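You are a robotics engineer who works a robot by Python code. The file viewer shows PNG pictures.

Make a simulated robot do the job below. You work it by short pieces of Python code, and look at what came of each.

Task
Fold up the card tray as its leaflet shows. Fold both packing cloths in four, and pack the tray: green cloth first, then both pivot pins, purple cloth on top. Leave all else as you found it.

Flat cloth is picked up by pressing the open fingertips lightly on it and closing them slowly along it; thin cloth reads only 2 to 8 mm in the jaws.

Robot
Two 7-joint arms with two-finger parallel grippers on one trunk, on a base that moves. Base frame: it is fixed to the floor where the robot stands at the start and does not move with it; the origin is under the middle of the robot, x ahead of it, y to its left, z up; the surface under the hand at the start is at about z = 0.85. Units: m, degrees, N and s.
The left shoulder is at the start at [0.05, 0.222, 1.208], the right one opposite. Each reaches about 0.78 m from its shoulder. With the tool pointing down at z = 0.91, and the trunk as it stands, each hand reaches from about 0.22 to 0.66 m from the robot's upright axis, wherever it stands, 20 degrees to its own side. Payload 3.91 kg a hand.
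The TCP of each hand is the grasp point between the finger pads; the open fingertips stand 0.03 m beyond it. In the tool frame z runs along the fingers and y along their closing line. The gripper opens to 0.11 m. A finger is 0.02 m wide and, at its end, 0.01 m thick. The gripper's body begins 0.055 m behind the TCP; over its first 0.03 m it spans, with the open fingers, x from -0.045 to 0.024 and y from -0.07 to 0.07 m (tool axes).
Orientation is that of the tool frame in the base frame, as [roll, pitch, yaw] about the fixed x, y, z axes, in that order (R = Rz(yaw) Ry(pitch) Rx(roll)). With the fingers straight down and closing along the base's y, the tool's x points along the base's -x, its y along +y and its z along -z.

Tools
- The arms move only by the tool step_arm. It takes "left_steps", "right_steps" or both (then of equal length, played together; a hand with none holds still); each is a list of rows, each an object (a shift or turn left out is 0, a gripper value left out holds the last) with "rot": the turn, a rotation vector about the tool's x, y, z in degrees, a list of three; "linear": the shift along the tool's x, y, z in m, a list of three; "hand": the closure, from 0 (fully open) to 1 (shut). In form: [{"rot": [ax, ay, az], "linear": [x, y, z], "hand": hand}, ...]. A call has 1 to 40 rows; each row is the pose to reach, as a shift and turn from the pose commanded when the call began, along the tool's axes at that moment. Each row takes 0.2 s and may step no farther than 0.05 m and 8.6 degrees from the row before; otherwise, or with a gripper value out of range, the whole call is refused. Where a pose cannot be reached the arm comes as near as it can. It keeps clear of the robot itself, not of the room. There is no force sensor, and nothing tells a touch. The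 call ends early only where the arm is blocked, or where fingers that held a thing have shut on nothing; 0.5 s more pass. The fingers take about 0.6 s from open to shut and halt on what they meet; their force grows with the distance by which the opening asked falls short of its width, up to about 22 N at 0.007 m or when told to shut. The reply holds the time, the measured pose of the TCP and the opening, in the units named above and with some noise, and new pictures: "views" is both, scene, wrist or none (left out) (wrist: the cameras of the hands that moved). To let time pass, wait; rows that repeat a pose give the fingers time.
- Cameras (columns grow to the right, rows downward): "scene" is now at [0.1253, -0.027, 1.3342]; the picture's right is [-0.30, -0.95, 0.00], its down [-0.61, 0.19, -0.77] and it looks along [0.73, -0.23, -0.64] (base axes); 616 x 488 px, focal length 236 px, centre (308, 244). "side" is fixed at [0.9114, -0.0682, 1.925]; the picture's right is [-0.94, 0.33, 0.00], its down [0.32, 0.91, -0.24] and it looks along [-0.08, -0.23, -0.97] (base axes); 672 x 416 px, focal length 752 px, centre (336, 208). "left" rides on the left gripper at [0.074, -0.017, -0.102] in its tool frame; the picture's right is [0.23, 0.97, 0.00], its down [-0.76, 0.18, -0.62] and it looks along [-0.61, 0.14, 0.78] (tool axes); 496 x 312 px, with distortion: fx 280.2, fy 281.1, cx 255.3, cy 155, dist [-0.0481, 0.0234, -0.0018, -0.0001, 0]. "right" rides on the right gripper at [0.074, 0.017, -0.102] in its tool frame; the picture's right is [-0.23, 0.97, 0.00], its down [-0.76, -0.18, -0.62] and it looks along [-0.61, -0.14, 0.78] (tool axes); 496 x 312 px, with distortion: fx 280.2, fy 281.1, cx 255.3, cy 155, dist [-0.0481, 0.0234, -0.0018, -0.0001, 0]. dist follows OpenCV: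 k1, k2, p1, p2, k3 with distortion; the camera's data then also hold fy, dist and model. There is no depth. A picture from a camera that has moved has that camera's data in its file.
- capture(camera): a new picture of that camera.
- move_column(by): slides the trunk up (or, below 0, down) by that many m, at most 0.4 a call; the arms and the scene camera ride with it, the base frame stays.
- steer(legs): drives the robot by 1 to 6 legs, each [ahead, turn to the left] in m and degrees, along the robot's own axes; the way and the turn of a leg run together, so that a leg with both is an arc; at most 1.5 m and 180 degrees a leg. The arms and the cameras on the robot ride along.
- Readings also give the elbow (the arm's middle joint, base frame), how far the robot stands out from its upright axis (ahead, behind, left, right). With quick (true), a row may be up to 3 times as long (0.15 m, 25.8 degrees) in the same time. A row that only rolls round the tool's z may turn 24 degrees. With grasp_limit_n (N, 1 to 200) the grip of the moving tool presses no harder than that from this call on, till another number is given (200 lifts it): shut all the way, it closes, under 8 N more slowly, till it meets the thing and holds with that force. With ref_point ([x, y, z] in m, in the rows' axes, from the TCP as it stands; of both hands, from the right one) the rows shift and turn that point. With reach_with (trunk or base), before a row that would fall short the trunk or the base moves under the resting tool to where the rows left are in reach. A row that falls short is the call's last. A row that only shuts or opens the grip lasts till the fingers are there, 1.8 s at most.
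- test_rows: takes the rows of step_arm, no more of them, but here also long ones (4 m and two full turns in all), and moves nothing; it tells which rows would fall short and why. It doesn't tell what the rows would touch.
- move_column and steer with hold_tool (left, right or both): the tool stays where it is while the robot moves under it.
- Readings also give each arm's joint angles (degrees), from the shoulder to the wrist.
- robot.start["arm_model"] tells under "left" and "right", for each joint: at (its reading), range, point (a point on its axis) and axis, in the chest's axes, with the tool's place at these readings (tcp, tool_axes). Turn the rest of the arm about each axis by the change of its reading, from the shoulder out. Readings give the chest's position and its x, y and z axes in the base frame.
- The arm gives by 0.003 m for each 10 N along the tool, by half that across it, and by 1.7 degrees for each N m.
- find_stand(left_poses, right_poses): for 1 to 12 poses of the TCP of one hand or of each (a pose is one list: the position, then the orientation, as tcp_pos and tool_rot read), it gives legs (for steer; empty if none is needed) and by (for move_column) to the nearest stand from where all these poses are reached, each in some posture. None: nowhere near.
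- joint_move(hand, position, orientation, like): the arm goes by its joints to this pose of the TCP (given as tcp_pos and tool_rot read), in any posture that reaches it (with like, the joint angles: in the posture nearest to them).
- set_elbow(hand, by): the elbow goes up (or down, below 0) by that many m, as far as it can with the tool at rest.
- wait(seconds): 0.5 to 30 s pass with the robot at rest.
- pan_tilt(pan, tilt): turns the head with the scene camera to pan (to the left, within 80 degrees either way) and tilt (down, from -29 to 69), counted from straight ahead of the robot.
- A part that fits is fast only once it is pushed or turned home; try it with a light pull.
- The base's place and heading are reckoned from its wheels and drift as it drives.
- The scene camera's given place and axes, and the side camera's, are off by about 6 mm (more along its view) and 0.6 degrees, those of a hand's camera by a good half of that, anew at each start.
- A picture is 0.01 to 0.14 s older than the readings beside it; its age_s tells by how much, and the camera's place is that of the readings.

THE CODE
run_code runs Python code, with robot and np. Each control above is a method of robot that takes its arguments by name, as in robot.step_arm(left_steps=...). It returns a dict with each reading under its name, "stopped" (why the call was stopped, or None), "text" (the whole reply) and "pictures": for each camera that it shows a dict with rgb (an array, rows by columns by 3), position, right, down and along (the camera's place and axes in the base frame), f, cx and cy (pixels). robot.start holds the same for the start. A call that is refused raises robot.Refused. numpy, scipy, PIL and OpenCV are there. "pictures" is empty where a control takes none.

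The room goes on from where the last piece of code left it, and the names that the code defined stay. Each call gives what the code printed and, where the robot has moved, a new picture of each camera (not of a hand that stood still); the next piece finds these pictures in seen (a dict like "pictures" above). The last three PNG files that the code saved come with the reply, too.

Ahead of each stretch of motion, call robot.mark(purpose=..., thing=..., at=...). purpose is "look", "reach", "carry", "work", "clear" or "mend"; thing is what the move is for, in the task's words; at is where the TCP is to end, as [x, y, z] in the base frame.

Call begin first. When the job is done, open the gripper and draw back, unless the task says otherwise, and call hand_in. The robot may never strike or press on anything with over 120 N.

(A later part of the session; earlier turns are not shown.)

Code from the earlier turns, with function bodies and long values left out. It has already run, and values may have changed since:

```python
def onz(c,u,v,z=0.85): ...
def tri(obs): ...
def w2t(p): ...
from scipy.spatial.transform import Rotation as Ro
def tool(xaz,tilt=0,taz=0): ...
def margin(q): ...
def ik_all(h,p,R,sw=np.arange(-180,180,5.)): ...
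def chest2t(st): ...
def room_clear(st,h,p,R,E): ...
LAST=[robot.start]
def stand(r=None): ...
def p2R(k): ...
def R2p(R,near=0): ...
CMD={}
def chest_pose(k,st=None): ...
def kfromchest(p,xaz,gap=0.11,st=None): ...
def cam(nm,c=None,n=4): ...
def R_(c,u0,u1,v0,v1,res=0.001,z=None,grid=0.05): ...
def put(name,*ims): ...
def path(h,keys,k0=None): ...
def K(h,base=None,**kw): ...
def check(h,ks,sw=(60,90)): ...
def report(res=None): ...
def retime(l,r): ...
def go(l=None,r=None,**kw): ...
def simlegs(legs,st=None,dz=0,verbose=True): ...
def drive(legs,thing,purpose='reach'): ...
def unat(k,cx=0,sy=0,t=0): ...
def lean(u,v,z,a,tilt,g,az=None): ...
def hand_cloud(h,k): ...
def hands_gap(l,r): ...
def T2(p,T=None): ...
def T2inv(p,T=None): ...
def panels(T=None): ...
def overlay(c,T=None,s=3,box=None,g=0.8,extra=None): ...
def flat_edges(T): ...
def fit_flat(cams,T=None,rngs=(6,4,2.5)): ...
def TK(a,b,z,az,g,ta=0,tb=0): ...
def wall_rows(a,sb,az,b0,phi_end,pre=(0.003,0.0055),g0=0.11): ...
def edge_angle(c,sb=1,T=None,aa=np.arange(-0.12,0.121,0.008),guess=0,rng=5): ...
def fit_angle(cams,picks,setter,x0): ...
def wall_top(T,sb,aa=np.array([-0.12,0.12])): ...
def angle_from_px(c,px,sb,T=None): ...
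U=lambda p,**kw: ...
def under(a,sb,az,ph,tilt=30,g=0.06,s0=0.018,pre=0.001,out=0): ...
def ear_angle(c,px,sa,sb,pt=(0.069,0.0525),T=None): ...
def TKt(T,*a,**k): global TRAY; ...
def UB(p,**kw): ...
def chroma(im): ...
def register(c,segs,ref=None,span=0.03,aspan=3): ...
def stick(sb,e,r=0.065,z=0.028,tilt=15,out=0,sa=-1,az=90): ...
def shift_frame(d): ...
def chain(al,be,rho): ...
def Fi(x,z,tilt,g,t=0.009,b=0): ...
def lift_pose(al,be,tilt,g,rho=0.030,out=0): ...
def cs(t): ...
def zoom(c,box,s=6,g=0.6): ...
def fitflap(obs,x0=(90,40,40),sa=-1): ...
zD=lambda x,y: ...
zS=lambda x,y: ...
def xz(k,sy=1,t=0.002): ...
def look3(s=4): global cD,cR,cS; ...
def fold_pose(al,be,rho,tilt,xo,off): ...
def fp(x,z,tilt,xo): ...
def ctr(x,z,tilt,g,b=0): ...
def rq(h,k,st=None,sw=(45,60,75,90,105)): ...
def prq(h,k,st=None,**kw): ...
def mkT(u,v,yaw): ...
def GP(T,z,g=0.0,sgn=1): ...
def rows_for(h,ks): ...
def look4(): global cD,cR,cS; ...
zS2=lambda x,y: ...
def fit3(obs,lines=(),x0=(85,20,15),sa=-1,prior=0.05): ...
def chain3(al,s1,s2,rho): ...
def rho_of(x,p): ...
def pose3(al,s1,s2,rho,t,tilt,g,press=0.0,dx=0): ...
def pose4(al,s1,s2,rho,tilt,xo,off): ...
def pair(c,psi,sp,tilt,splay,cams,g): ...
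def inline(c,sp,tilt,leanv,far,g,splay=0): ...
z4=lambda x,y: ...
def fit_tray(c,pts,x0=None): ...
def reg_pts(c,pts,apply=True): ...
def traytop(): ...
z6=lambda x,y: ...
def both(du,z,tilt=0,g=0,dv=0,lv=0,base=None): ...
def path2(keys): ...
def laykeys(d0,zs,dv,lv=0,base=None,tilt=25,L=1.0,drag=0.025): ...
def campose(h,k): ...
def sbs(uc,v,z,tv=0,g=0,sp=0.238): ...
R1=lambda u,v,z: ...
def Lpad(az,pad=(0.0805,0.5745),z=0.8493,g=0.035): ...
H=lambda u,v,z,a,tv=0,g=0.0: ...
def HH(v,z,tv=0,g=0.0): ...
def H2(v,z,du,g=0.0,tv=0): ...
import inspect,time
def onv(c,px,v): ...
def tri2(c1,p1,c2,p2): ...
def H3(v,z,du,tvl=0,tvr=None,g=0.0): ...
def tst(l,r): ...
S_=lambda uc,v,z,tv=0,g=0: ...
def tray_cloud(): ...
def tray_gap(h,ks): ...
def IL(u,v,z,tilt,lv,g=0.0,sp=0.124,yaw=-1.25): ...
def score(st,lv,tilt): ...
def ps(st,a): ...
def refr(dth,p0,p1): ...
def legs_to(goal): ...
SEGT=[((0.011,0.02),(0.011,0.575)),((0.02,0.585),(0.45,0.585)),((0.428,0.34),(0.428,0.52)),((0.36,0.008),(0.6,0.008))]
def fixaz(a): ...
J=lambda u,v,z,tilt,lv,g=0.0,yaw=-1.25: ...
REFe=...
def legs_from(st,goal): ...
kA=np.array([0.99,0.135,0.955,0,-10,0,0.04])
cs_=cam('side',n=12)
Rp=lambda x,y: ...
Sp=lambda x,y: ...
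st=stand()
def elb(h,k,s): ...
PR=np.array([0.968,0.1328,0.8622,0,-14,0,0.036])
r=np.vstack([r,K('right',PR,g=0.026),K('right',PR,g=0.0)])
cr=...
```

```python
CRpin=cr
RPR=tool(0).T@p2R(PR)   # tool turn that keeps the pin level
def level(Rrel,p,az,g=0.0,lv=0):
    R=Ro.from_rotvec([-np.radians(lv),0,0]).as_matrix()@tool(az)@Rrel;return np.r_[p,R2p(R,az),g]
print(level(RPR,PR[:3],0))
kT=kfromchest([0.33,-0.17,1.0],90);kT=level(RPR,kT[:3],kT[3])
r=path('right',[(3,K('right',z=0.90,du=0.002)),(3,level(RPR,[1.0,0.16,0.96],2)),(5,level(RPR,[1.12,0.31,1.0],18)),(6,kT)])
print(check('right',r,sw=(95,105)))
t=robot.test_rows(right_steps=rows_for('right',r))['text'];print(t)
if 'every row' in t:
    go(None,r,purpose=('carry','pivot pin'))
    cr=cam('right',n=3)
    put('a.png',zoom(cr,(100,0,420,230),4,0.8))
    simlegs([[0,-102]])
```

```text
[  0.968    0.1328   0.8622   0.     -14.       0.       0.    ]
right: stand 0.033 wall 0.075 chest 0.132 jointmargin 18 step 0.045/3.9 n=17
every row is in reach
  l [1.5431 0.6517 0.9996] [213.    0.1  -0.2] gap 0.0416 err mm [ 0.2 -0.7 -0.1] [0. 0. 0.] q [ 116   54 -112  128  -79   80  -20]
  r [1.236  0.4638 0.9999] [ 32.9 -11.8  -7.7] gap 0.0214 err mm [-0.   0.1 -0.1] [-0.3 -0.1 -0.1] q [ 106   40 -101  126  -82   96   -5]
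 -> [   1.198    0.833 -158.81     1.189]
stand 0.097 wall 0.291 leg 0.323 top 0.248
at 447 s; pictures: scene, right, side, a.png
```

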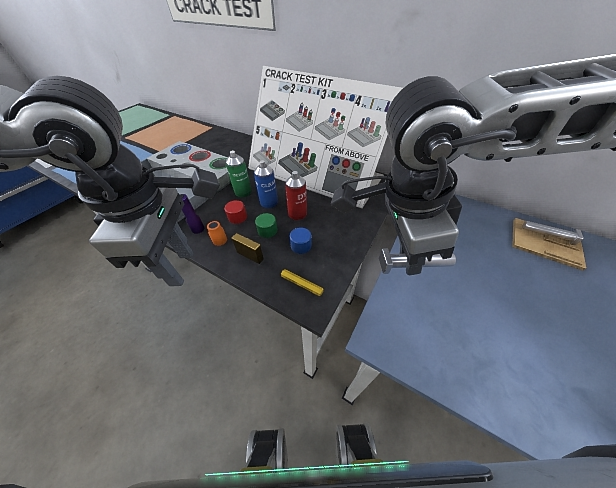

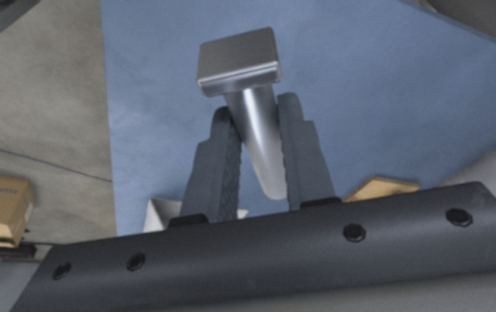

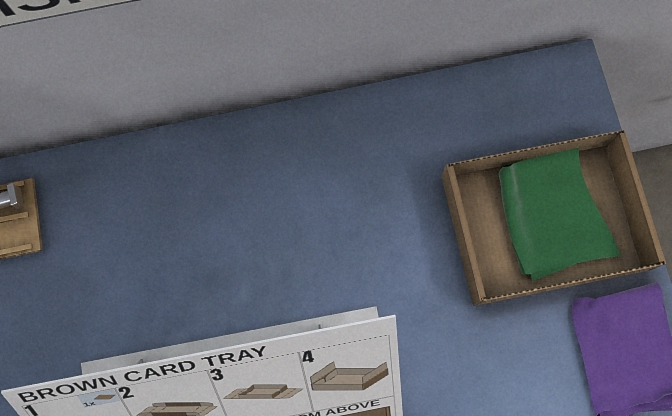

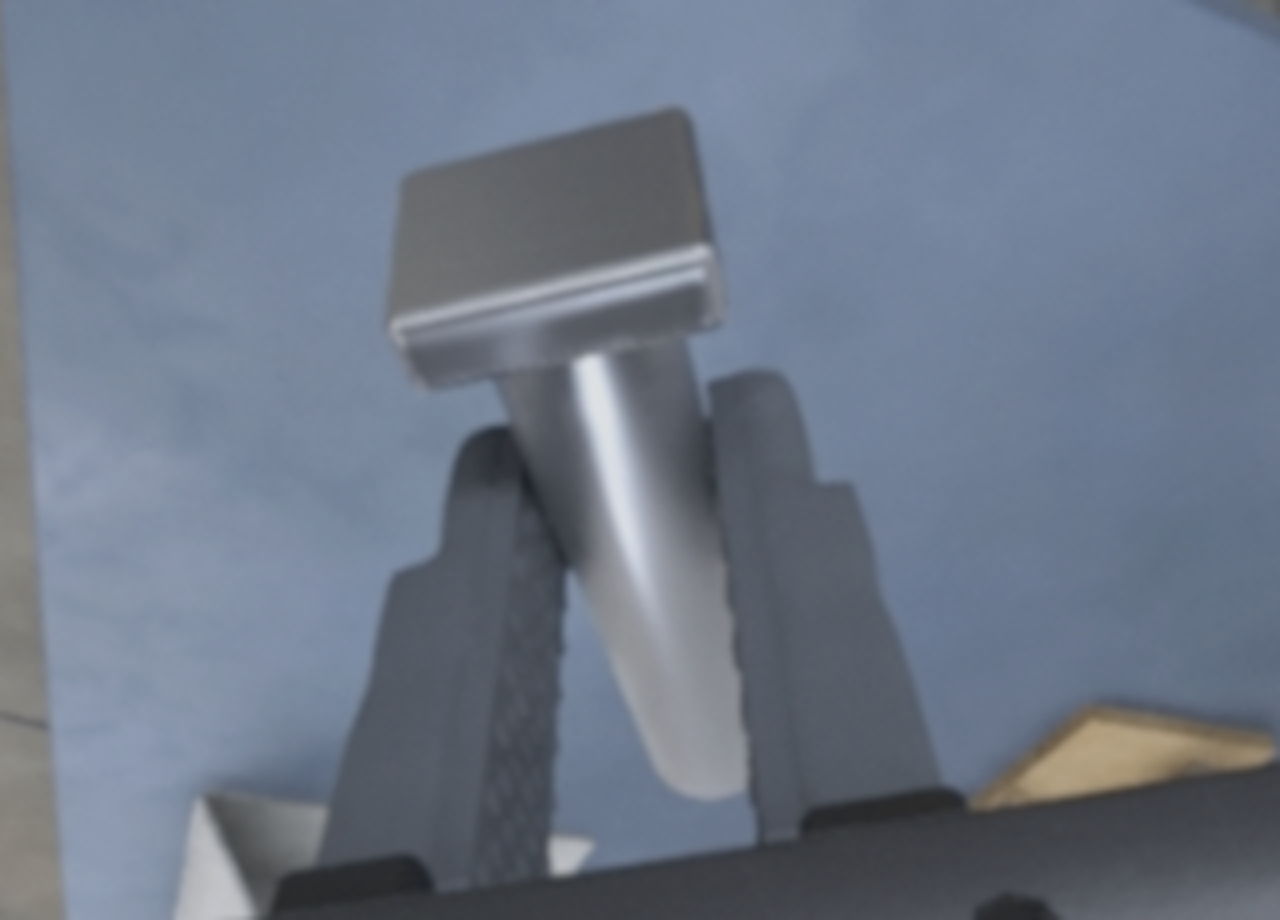

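```python
def moved(cc,k_from,k_to):
    R0,R1=p2R(k_from),p2R(k_to);Q=R1@R0.T;o=dict(cc)
    o['position']=np.array(k_to[:3])+Q@(cc['position']-np.array(k_from[:3]))
    for a in('right','down','along'): o[a]=Q@cc[a]
    return o
k2=np.array([0.9683,0.1326,0.8635,-0.2,-14.2,0,0]);k1=np.array([0.99,0.1347,0.9551,0.2,-10,-0.2,0])
V1=moved(CRpin,k2,k1);Q2=lambda x,y:(100+(x+.5)/4-.5,(y+.5)/4-.5)
print('check',onz(V1,*Rp(685,132),0.885))
for nm,a,b in[('rack corner',(602,12),(287,152)),('head A',(685,132),(392,322)),('head B',(952,63),(705,247)),('back rail in',(1462,305),(1195,403)),('back rail out',(1520,297),(1250,397)),('mid rail',(1160,375),(882,472)),('far head',(1475,745),(1165,768)),('rack corner2',(872,825),(603,778))]:
    P,e=tri([(V1,*Rp(*a)),(CRpin,*Q2(*b))]);print(nm,np.round(P,4),e)
print('tip face',[np.round(onz(CRpin,*Q2(*p),0.8705),4) for p in[(925,185),(1152,140),(1038,152)]])
print('shaft',[np.round(onz(CRpin,*Q2(*p),0.874),4) for p in[(972,640),(1128,640)]])
```

```text
check [1.0136 0.1478 0.885 ]
rack corner [1.0199 0.1563 0.8624] [array([0.1, 0.1]), array([-0.2, -0.1])]
head A [1.0123 0.1475 0.8827] [array([1.1, 0.4]), array([-2. , -0.6])]
head B [1.0139 0.118  0.8855] [array([ 1. , -0.2]), array([-1.9,  0.3])]
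back rail in [0.959  0.0587 0.8631] [array([-0.5,  0.4]), array([ 0.9, -0.5])]
back rail out [0.9581 0.0512 0.863 ] [array([-0.8,  0.6]), array([ 1.4, -0.8])]
mid rail [0.9599 0.0996 0.8652] [array([-0.9,  0.3]), array([ 1.4, -0.4])]
far head [0.8985 0.0605 0.8839] [array([-0.4,  0.2]), array([ 0.6, -0.2])]
rack corner2 [0.8816 0.1566 0.8584] [array([-0.6, -0. ]), array([0.8, 0. ])]
tip face [array([1.0047, 0.0953, 0.8705]), array([1.004 , 0.0734, 0.8705]), array([1.0055, 0.0844, 0.8705])]
shaft [array([0.93  , 0.0901, 0.874 ]), array([0.9225, 0.0666, 0.874 ])]
at 447 s; pictures: none, as the robot has not moved
```

```python
st=stand()
for hd in(-160,-166,-172,-178):
    o=[]
    for tu,tv in((-8,0),(-14,0),(-14,-3),(-14,-6)):
        b=rq('left',np.array([0.957,0.081,0.866,184,tu,tv,0.04]),(st[0],st[1],hd,st[3]),sw=(95,));o.append(None if b is None else (int(b[0]),int(b[2][3]),int(b[2][1]),round(float(b[3][1]),3)))
    print(hd,o)
simlegs([[0,-113]])
```

```text
-160 [(7, 9, 49, 0.023), (24, 26, 59, 0.023), (34, 36, 63, 0.029), (41, 43, 66, 0.035)]
-166 [(28, 30, 66, 0.023), (34, 36, 71, 0.023), (41, 43, 74, 0.029), (47, 49, 76, 0.035)]
-172 [(34, 36, 77, 0.023), (39, 41, 79, 0.023), (46, 48, 81, 0.029), (51, 53, 81, 0.035)]
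-178 [(38, 40, 81, 0.023), (39, 43, 80, 0.023), (26, 50, 78, 0.029), (17, 55, 77, 0.035)]
 -> [   1.198    0.833 -169.81     1.189]
stand 0.097 wall 0.291 leg 0.323 top 0.248
at 447 s; pictures: none, as the robot has not moved
```

```python
drive([[0,-110]],'pivot pin')
c=cam('scene',n=8);cl=cam('left',n=3);report()
put('b.png',R_(c,0.6,1.3,-0.05,0.65,0.001),R_(cl,0.6,1.3,-0.05,0.65,0.001))
```

```text
stand 0.097 wall 0.291 leg 0.323 top 0.248
None [  1.197   0.833 191.79    1.189]
  l [0.9031 0.5774 0.9992] [101.7  -0.2  -0. ] gap 0.0416 err mm [0. 0. 0.] [0. 0. 0.] q [ 116   54 -112  128  -79   80  -20]
  r [0.8389 0.9316 1.0002] [-78.4  -2.9  13.8] gap 0.0214 err mm [0. 0. 0.] [0. 0. 0.] q [ 106   40 -101  126  -82   96   -5]
at 451 s; pictures: scene, right, left, side, b.png
```

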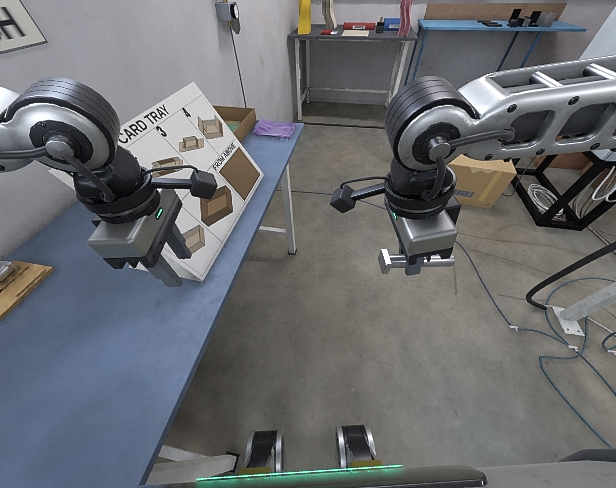

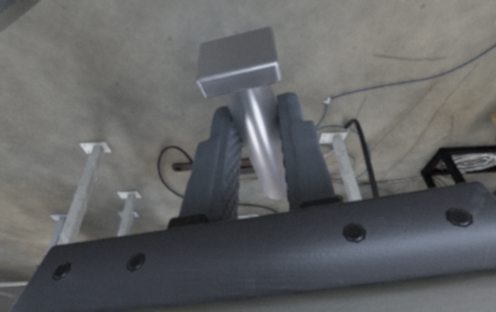

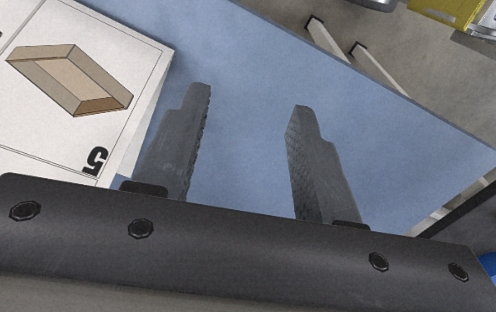

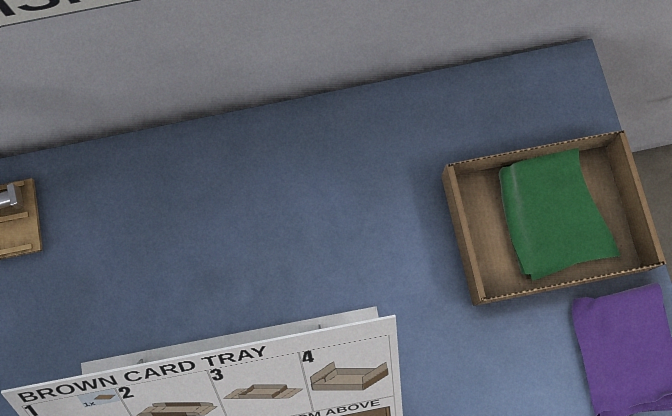

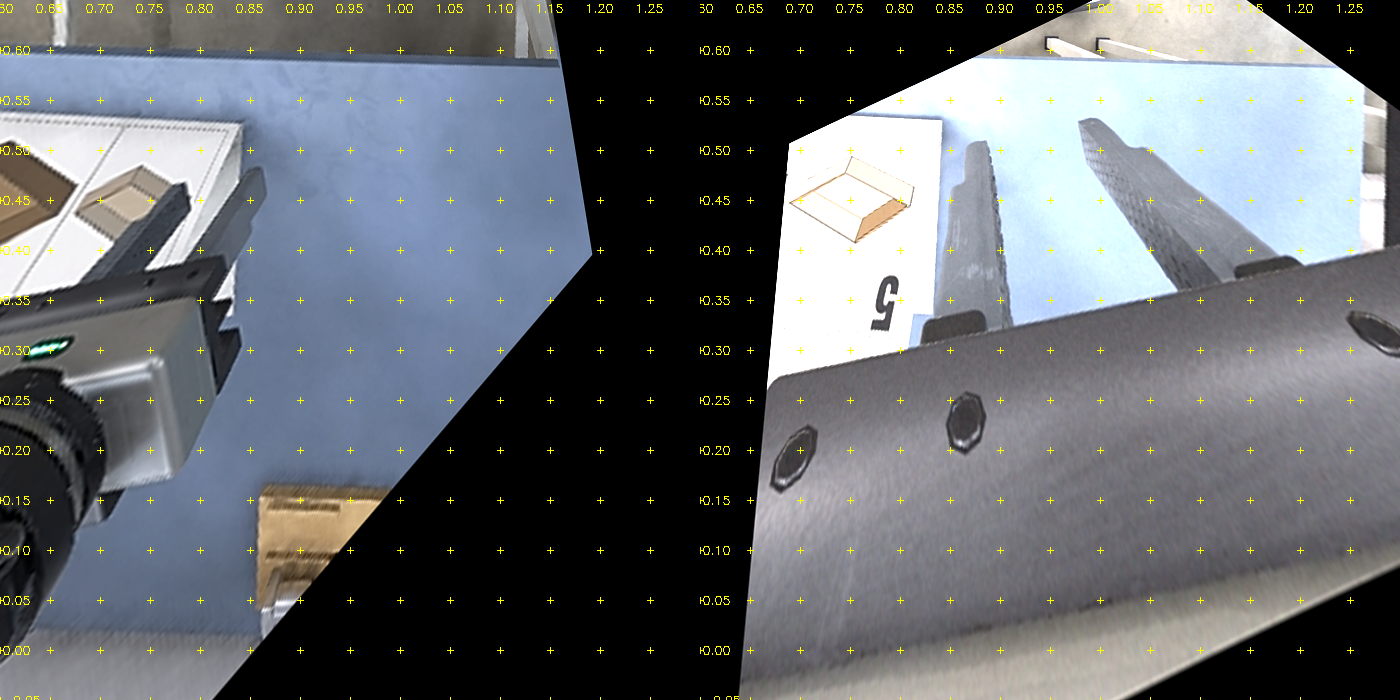

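```python
st=stand();refr(1.3,[st[0],st[1]],[st[0]+0.001,st[1]+0.002])
print(CMD['left'])
kB=np.array([0.955,0.095,0.95,184,-12,-3,0.036])
l=path('left',[(4,np.array([1.0,0.48,1.01,120,-3,0,0.04])),(6,np.array([1.02,0.26,0.995,158,-8,-2,0.038])),(6,kB)])
print(check('left',l,sw=(90,100)))
l,_=retime(l,None)
t=robot.test_rows(left_steps=rows_for('left',l))['text'];print(t)
if 'every row' in t:
    go(l,None,purpose=('reach','pivot pin'))
    cl=cam('left',n=6);VL1=cl
    put('a.png',zoom(cl,(0,0,496,312),3,0.8))
    put('b.png',R_(cl,0.84,1.06,0.0,0.2,0.00025,0.873,0.02))
```

```text
[  1.1982   0.835  193.0903   1.1889]
[  0.91     0.5728   0.9992 102.9903  -0.1949  -0.045    0.04  ]
left: stand 0.094 wall 0.043 chest 0.128 jointmargin 2 step 0.043/7.0 n=16
every row is in reach
  l [0.9552 0.0944 0.9496] [183.7 -11.8  -3.1] gap 0.0355 err mm [ 0.2 -0.6 -0.4] [-0.3  0.2 -0.1] q [ 110   80 -123   54  -74   71  -39]
  r [0.8379 0.9249 1.0002] [-77.   -3.2  13.7] gap 0.0214 err mm [ 0.2 -0.5 -0. ] [0.1 0.1 0. ] q [ 106   40 -101  126  -82   96   -5]
at 455 s; pictures: scene, left, side, a.png, b.png
```

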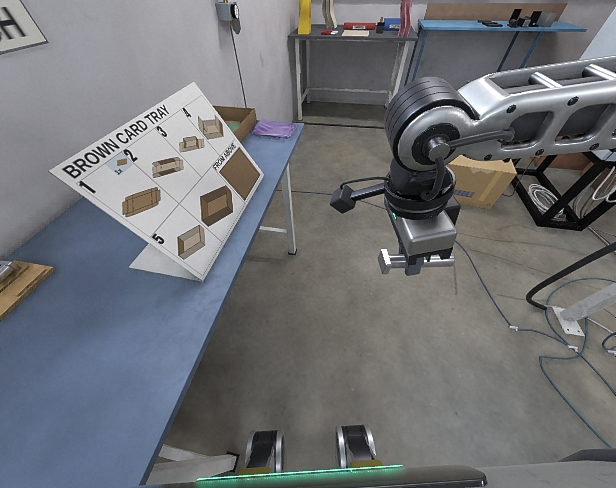

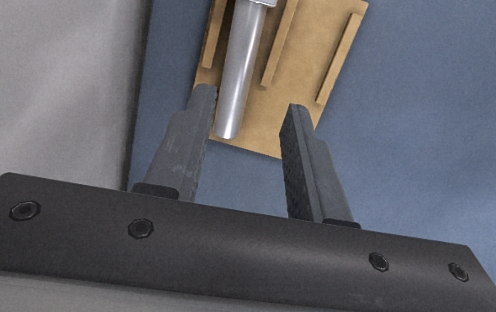

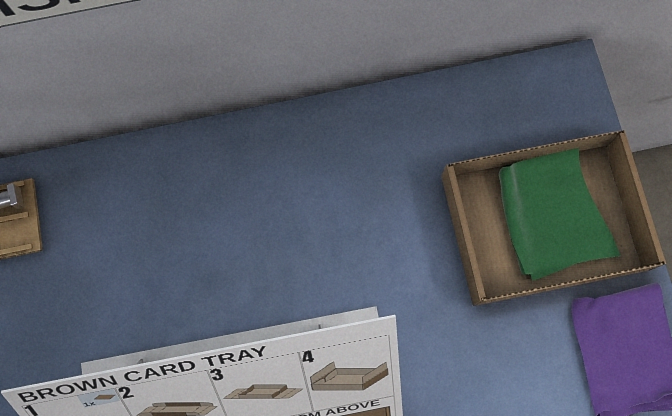

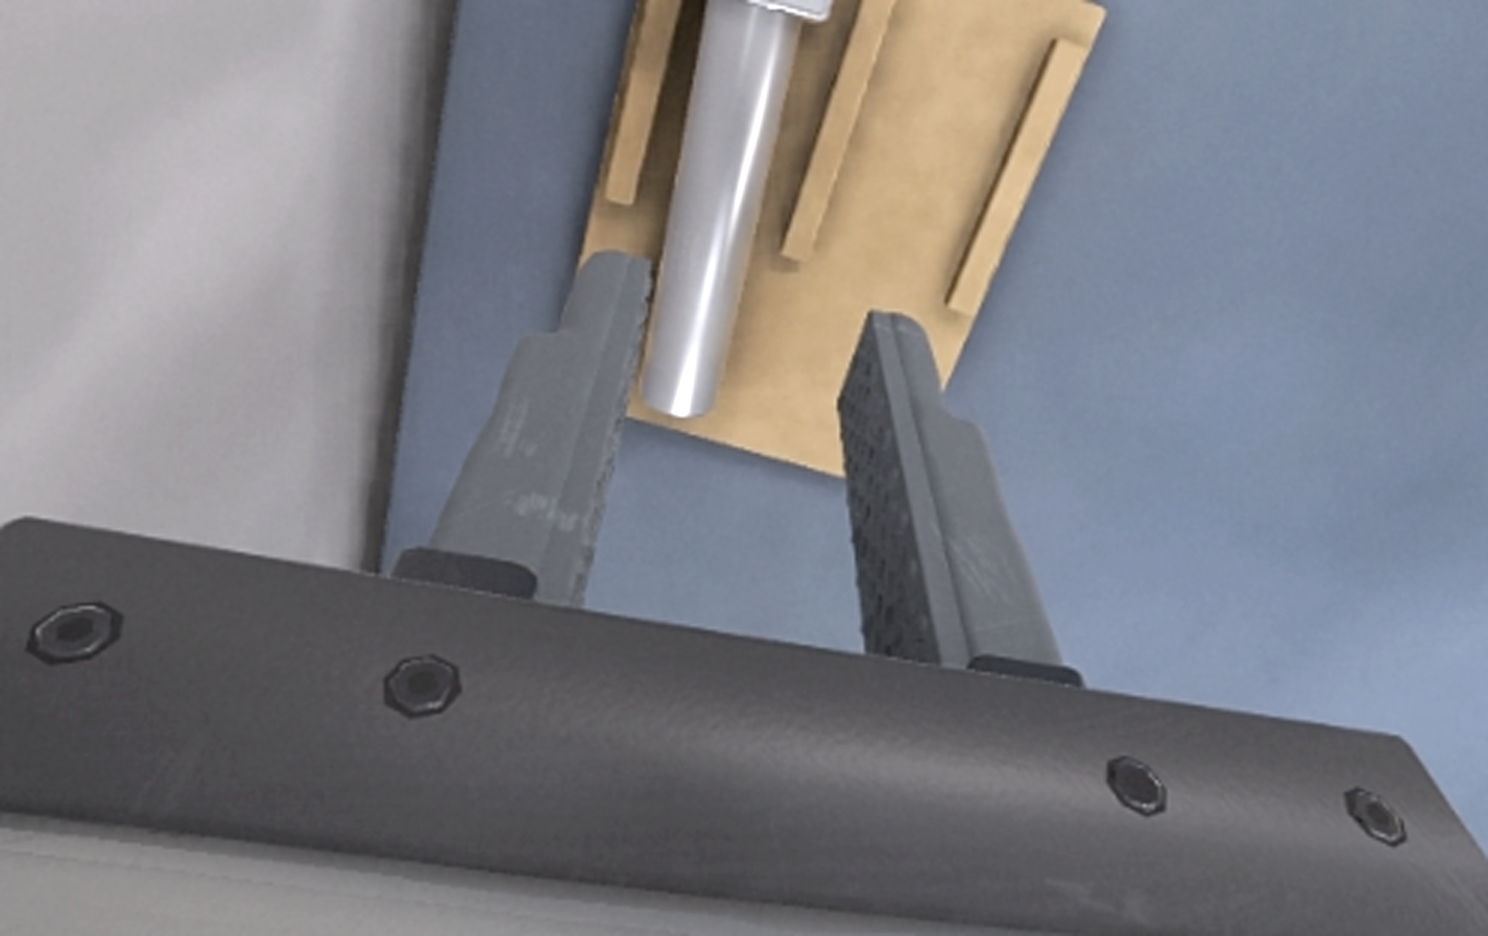

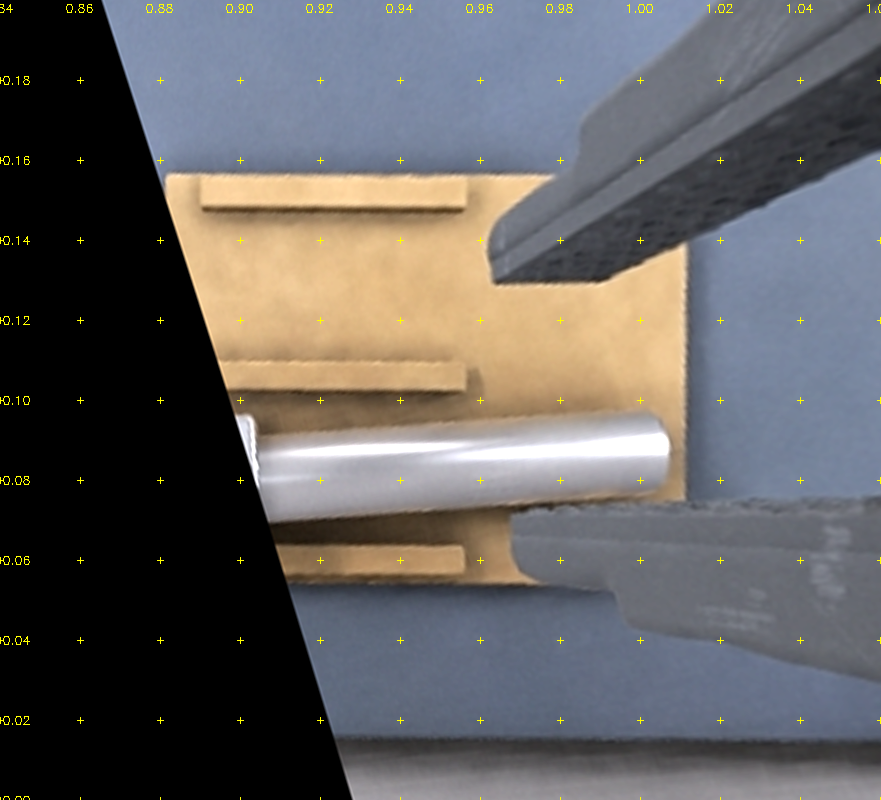

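```python
PL=np.array([0.957,0.0834,0.8652,183.8,-12,-2,0.034])
l=path('left',[(4,K('left',PL,z=0.889,du=0.003,dv=0.0008)),(3,PL)])
l=np.vstack([l,K('left',PL,g=0.026),K('left',PL,g=0.0)])
if tst(l,None):
    go(l,None,purpose=('reach','pivot pin'))
    cl=cam('left',n=3);CLpin=cl
    put('a.png',zoom(cl,(100,0,420,230),4,0.8))
```

```text
gap 0.624
left: stand 0.237 wall 0.030 chest 0.288 jointmargin 39 step 0.021/0.3 n=9
every row is in reach
  l [0.9572 0.0839 0.8668] [183.7 -12.2  -1.9] gap 0.0214 err mm [0.2 0.5 1.6] [-0.1 -0.2  0.1] q [  89   73 -122   40  -54   60  -51]
  r [0.8381 0.9256 1.0001] [-77.1  -3.2  13.6] gap 0.0214 err mm [ 0.4  0.2 -0.1] [-0.   0.  -0.1] q [ 106   40 -101  126  -82   96   -5]
at 458 s; pictures: scene, left, side, a.png
```

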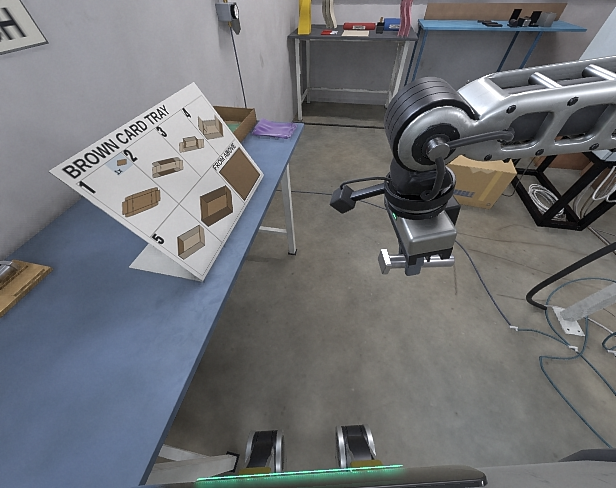

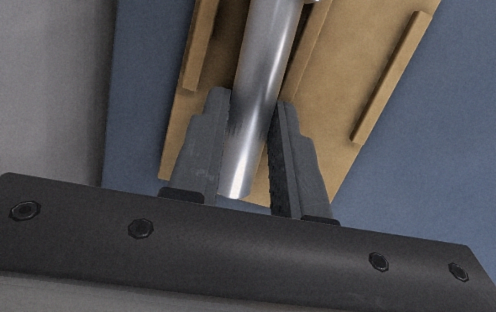

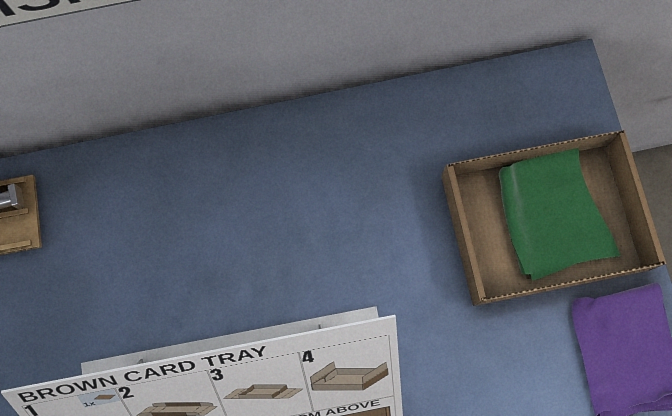

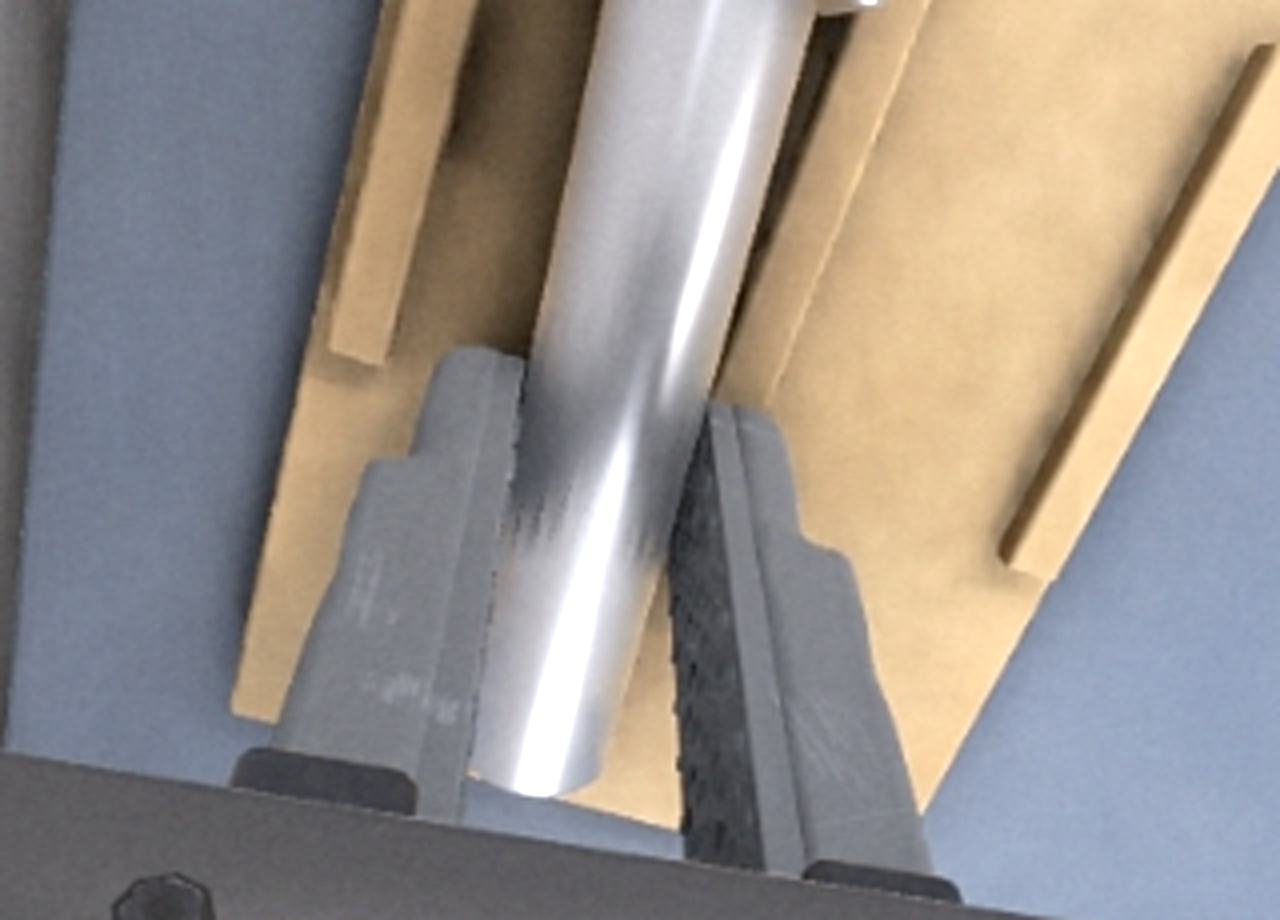

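```python
RPL=tool(183.8).T@p2R(PL)
l=path('left',[(3,K('left',z=0.895,du=0.002,dv=0.002)),(3,level(RPL,[0.975,0.125,0.95],181))])
go(l,None,purpose=('carry','pivot pin'))
time.sleep(1.0)
cl=cam('left',n=3)
put('a.png',zoom(CLpin,(160,0,360,230),4,0.8),zoom(cl,(160,0,360,230),4,0.8))
```

```text
l [0.9757 0.1244 0.9496] [181.2 -11.9  -1.3] gap 0.0214 err mm [ 0.7 -0.6 -0.4] [0.2 0.2 0.1] q [ 111   89 -117   67  -82   75  -35]
  r [0.8378 0.9246 1.0001] [-77.   -3.2  13.7] gap 0.0214 err mm [ 0.  -0.8 -0.1] [0.1 0.1 0. ] q [ 106   40 -101  126  -82   96   -5]
at 459 s; pictures: scene, left, side, a.png
```

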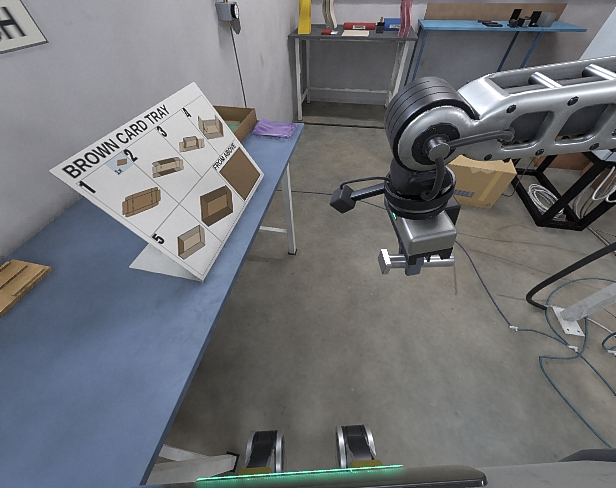

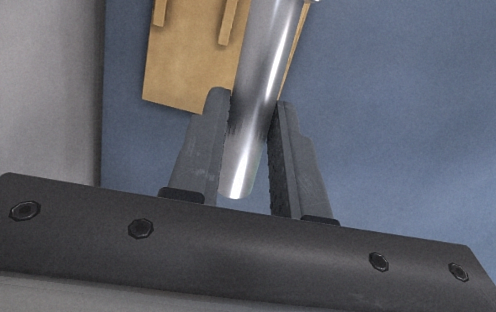

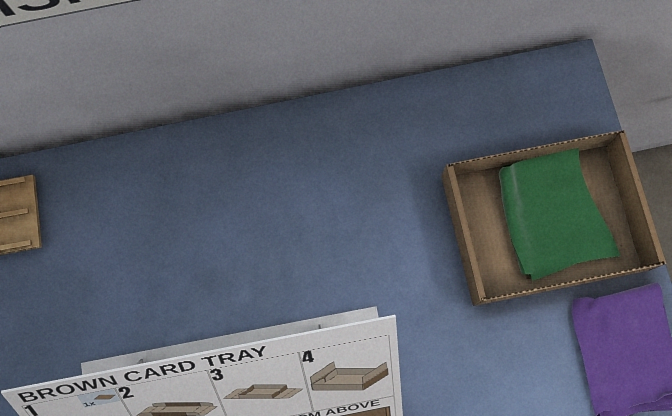

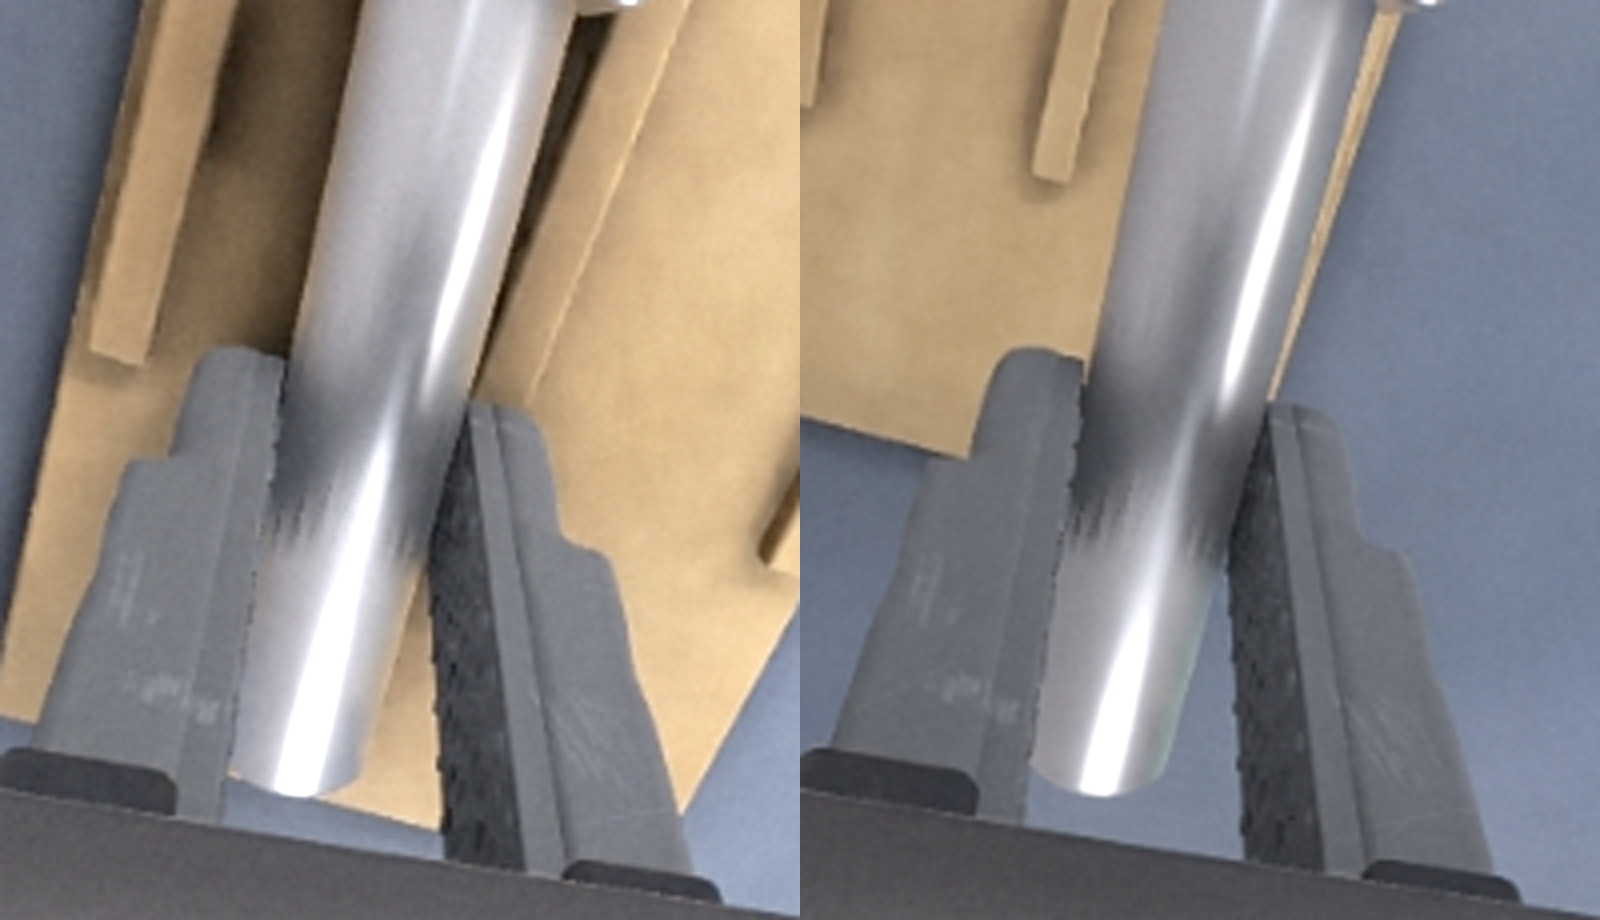

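```python
kT=kfromchest([0.31,0.16,1.0],-90);kT=level(RPL,kT[:3],kT[3]);print(kT)
l=path('left',[(5,level(RPL,[1.02,0.27,0.995],158)),(6,level(RPL,[1.0,0.49,1.005],120)),(4,kT)])
print(check('left',l,sw=(95,105)))
t=robot.test_rows(left_steps=rows_for('left',retime(l,None)[0]))['text'];print(t)
if 'every row' in t:
    go(l,None,purpose=('carry','pivot pin'))
    print(hands_gap(None,None))
    for lg in([[0.0,-28],[0.42,0],[0.42,15]],[[0.04,-30],[0.35,0],[0.46,17]]):
        simlegs(lg)
```

```text
[  0.9324   0.6084   1.     103.0903  -3.911   11.5197   0.    ]
left: stand 0.107 wall 0.079 chest 0.112 jointmargin 2 step 0.045/6.9 n=15
every row is in reach
  l [0.9328 0.6077 1.0001] [102.9  -4.1  11.5] gap 0.0214 err mm [ 0.4 -0.7  0.1] [-0.2 -0.1 -0. ] q [ 112   61 -107  136  -79   72  -18]
  r [0.8379 0.9247 1.0001] [-77.   -3.2  13.7] gap 0.0214 err mm [ 0.2 -0.7 -0.1] [0.1 0.1 0. ] q [ 106   40 -101  126  -82   96   -5]
0.1123153723584649
 -> [  1.198   0.835 165.09    1.188]
 -> [  0.792   0.943 165.09    1.188]
 -> [  0.377   0.997 180.09    1.188]
stand 0.088 wall 0.291 leg 0.325 top 0.250
 -> [  1.159   0.836 163.09    1.188]
 -> [  0.824   0.938 163.09    1.188]
 -> [  0.371   1.005 180.09    1.188]
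stand 0.082 wall 0.291 leg 0.323 top 0.248
at 463 s; pictures: scene, left, side
```

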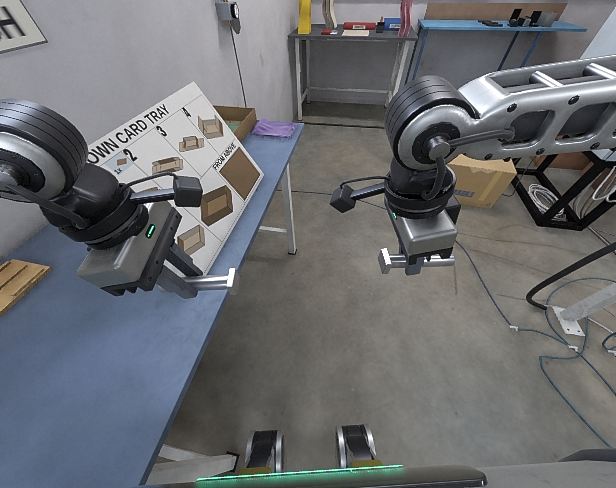

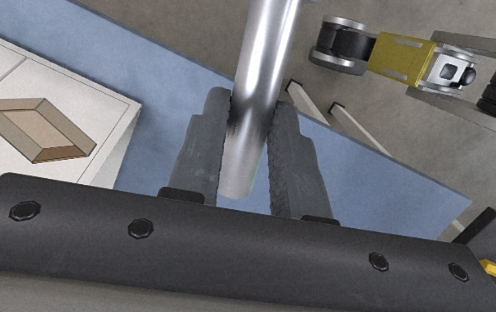

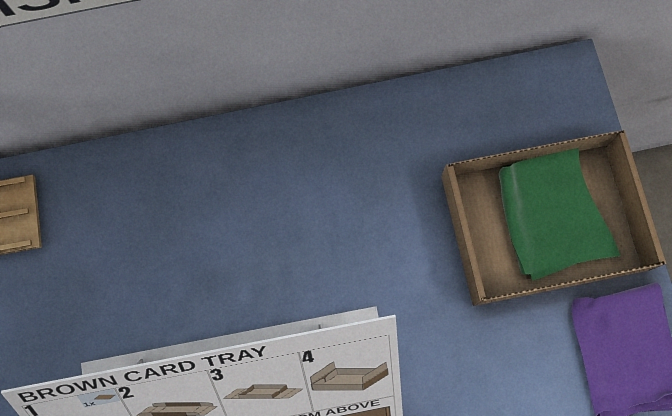

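```python
drive([[0.0,-27],[0.44,0],[0.42,14]],'pivot pins','carry')
c=cam('scene',n=6);report()
put('b.png',R_(c,-0.15,0.35,0.3,0.75,0.0006))
```

```text
stand 0.087 wall 0.291 leg 0.325 top 0.250
None [  0.348   1.001 178.99    1.188]
  l [0.035  0.8464 1.0001] [88.8 -0.8 12. ] gap 0.0214 err mm [0. 0. 0.] [0. 0. 0.] q [ 111   61 -107  136  -79   72  -18]
  r [0.0205 1.1767 1.0003] [-91.3   0.2  14.1] gap 0.0214 err mm [0. 0. 0.] [0. 0. 0.] q [ 106   40 -101  126  -82   96   -5]
at 469 s; pictures: scene, right, left, side, b.png
```

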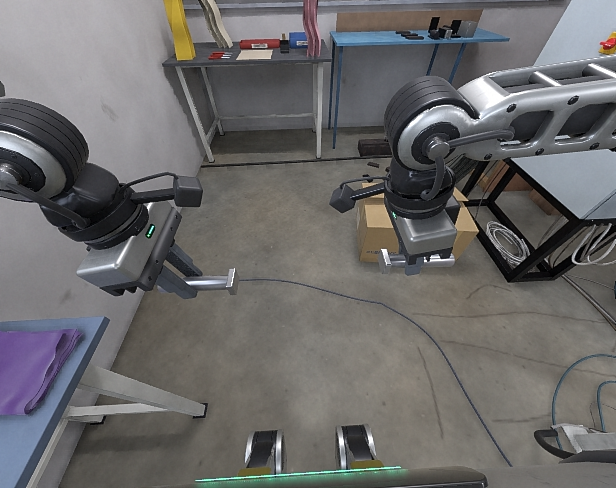

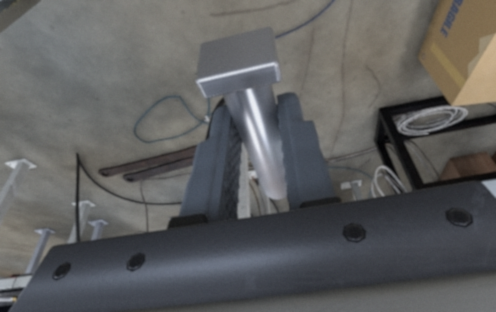

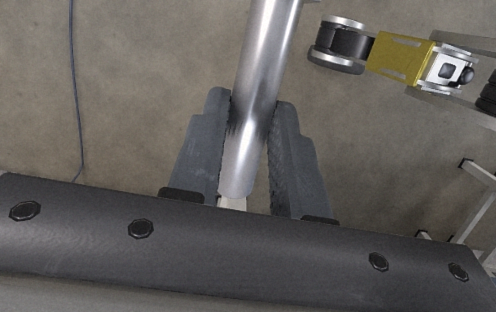

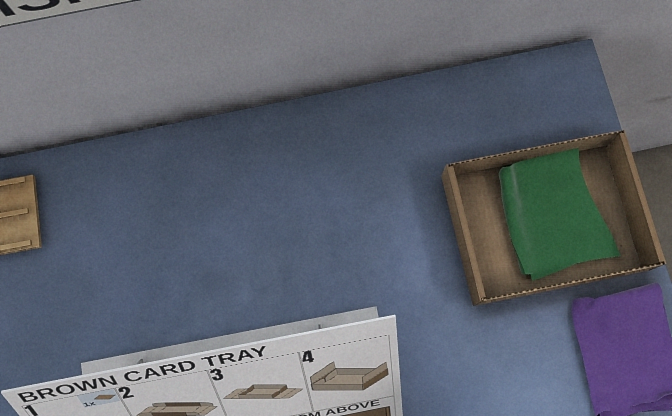

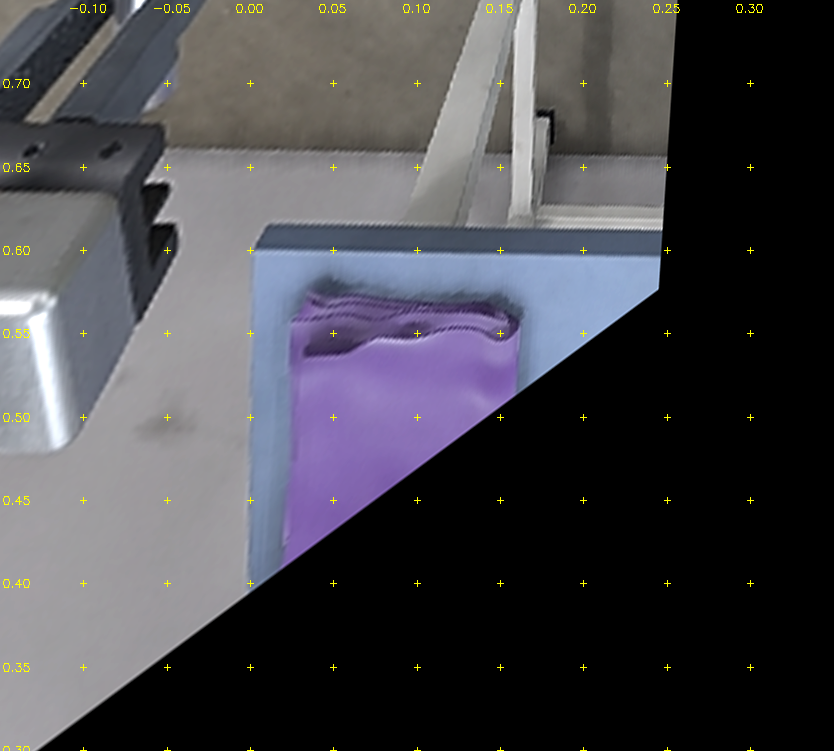

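```python
refr(0.8,[0.002,0.600],[0.010,0.585])
legs=legs_to((0.085,0.826,-78.5));print(legs)
drive(legs,'pivot pins','carry')
c=cam('scene',n=8)
x=register(c,SEGT,REFe);refr(*x)
c=cam('scene',n=8);report()
put('a.png',overlay(c,s=4,box=(200,130,480,360)))
```

```text
[  0.3504   0.9906 179.7903   1.1885]
[[0.12997135053294195, 0], [0.24437879695330278, 101.70974744687112]]
stand 0.117 wall 0.410 leg 0.316 top 0.241
None [  0.082   0.826 -77.51    1.188]
register [6.67 1.41 1.  ] score 0.17
[  0.0839   0.8266 -78.5085   1.1885]
  l [0.3032 0.5548 1.0005] [191.4 -11.5  -3.4] gap 0.0214 err mm [0. 0. 0.] [0. 0. 0.] q [ 111   61 -107  136  -79   72  -18]
  r [-0.0164  0.4686  1.0006] [ 11.3 -13.8  -2.9] gap 0.0214 err mm [0. 0. 0.] [0. 0. 0.] q [ 106   40 -101  126  -82   96   -5]
at 475 s; pictures: scene, right, left, side, a.png
```

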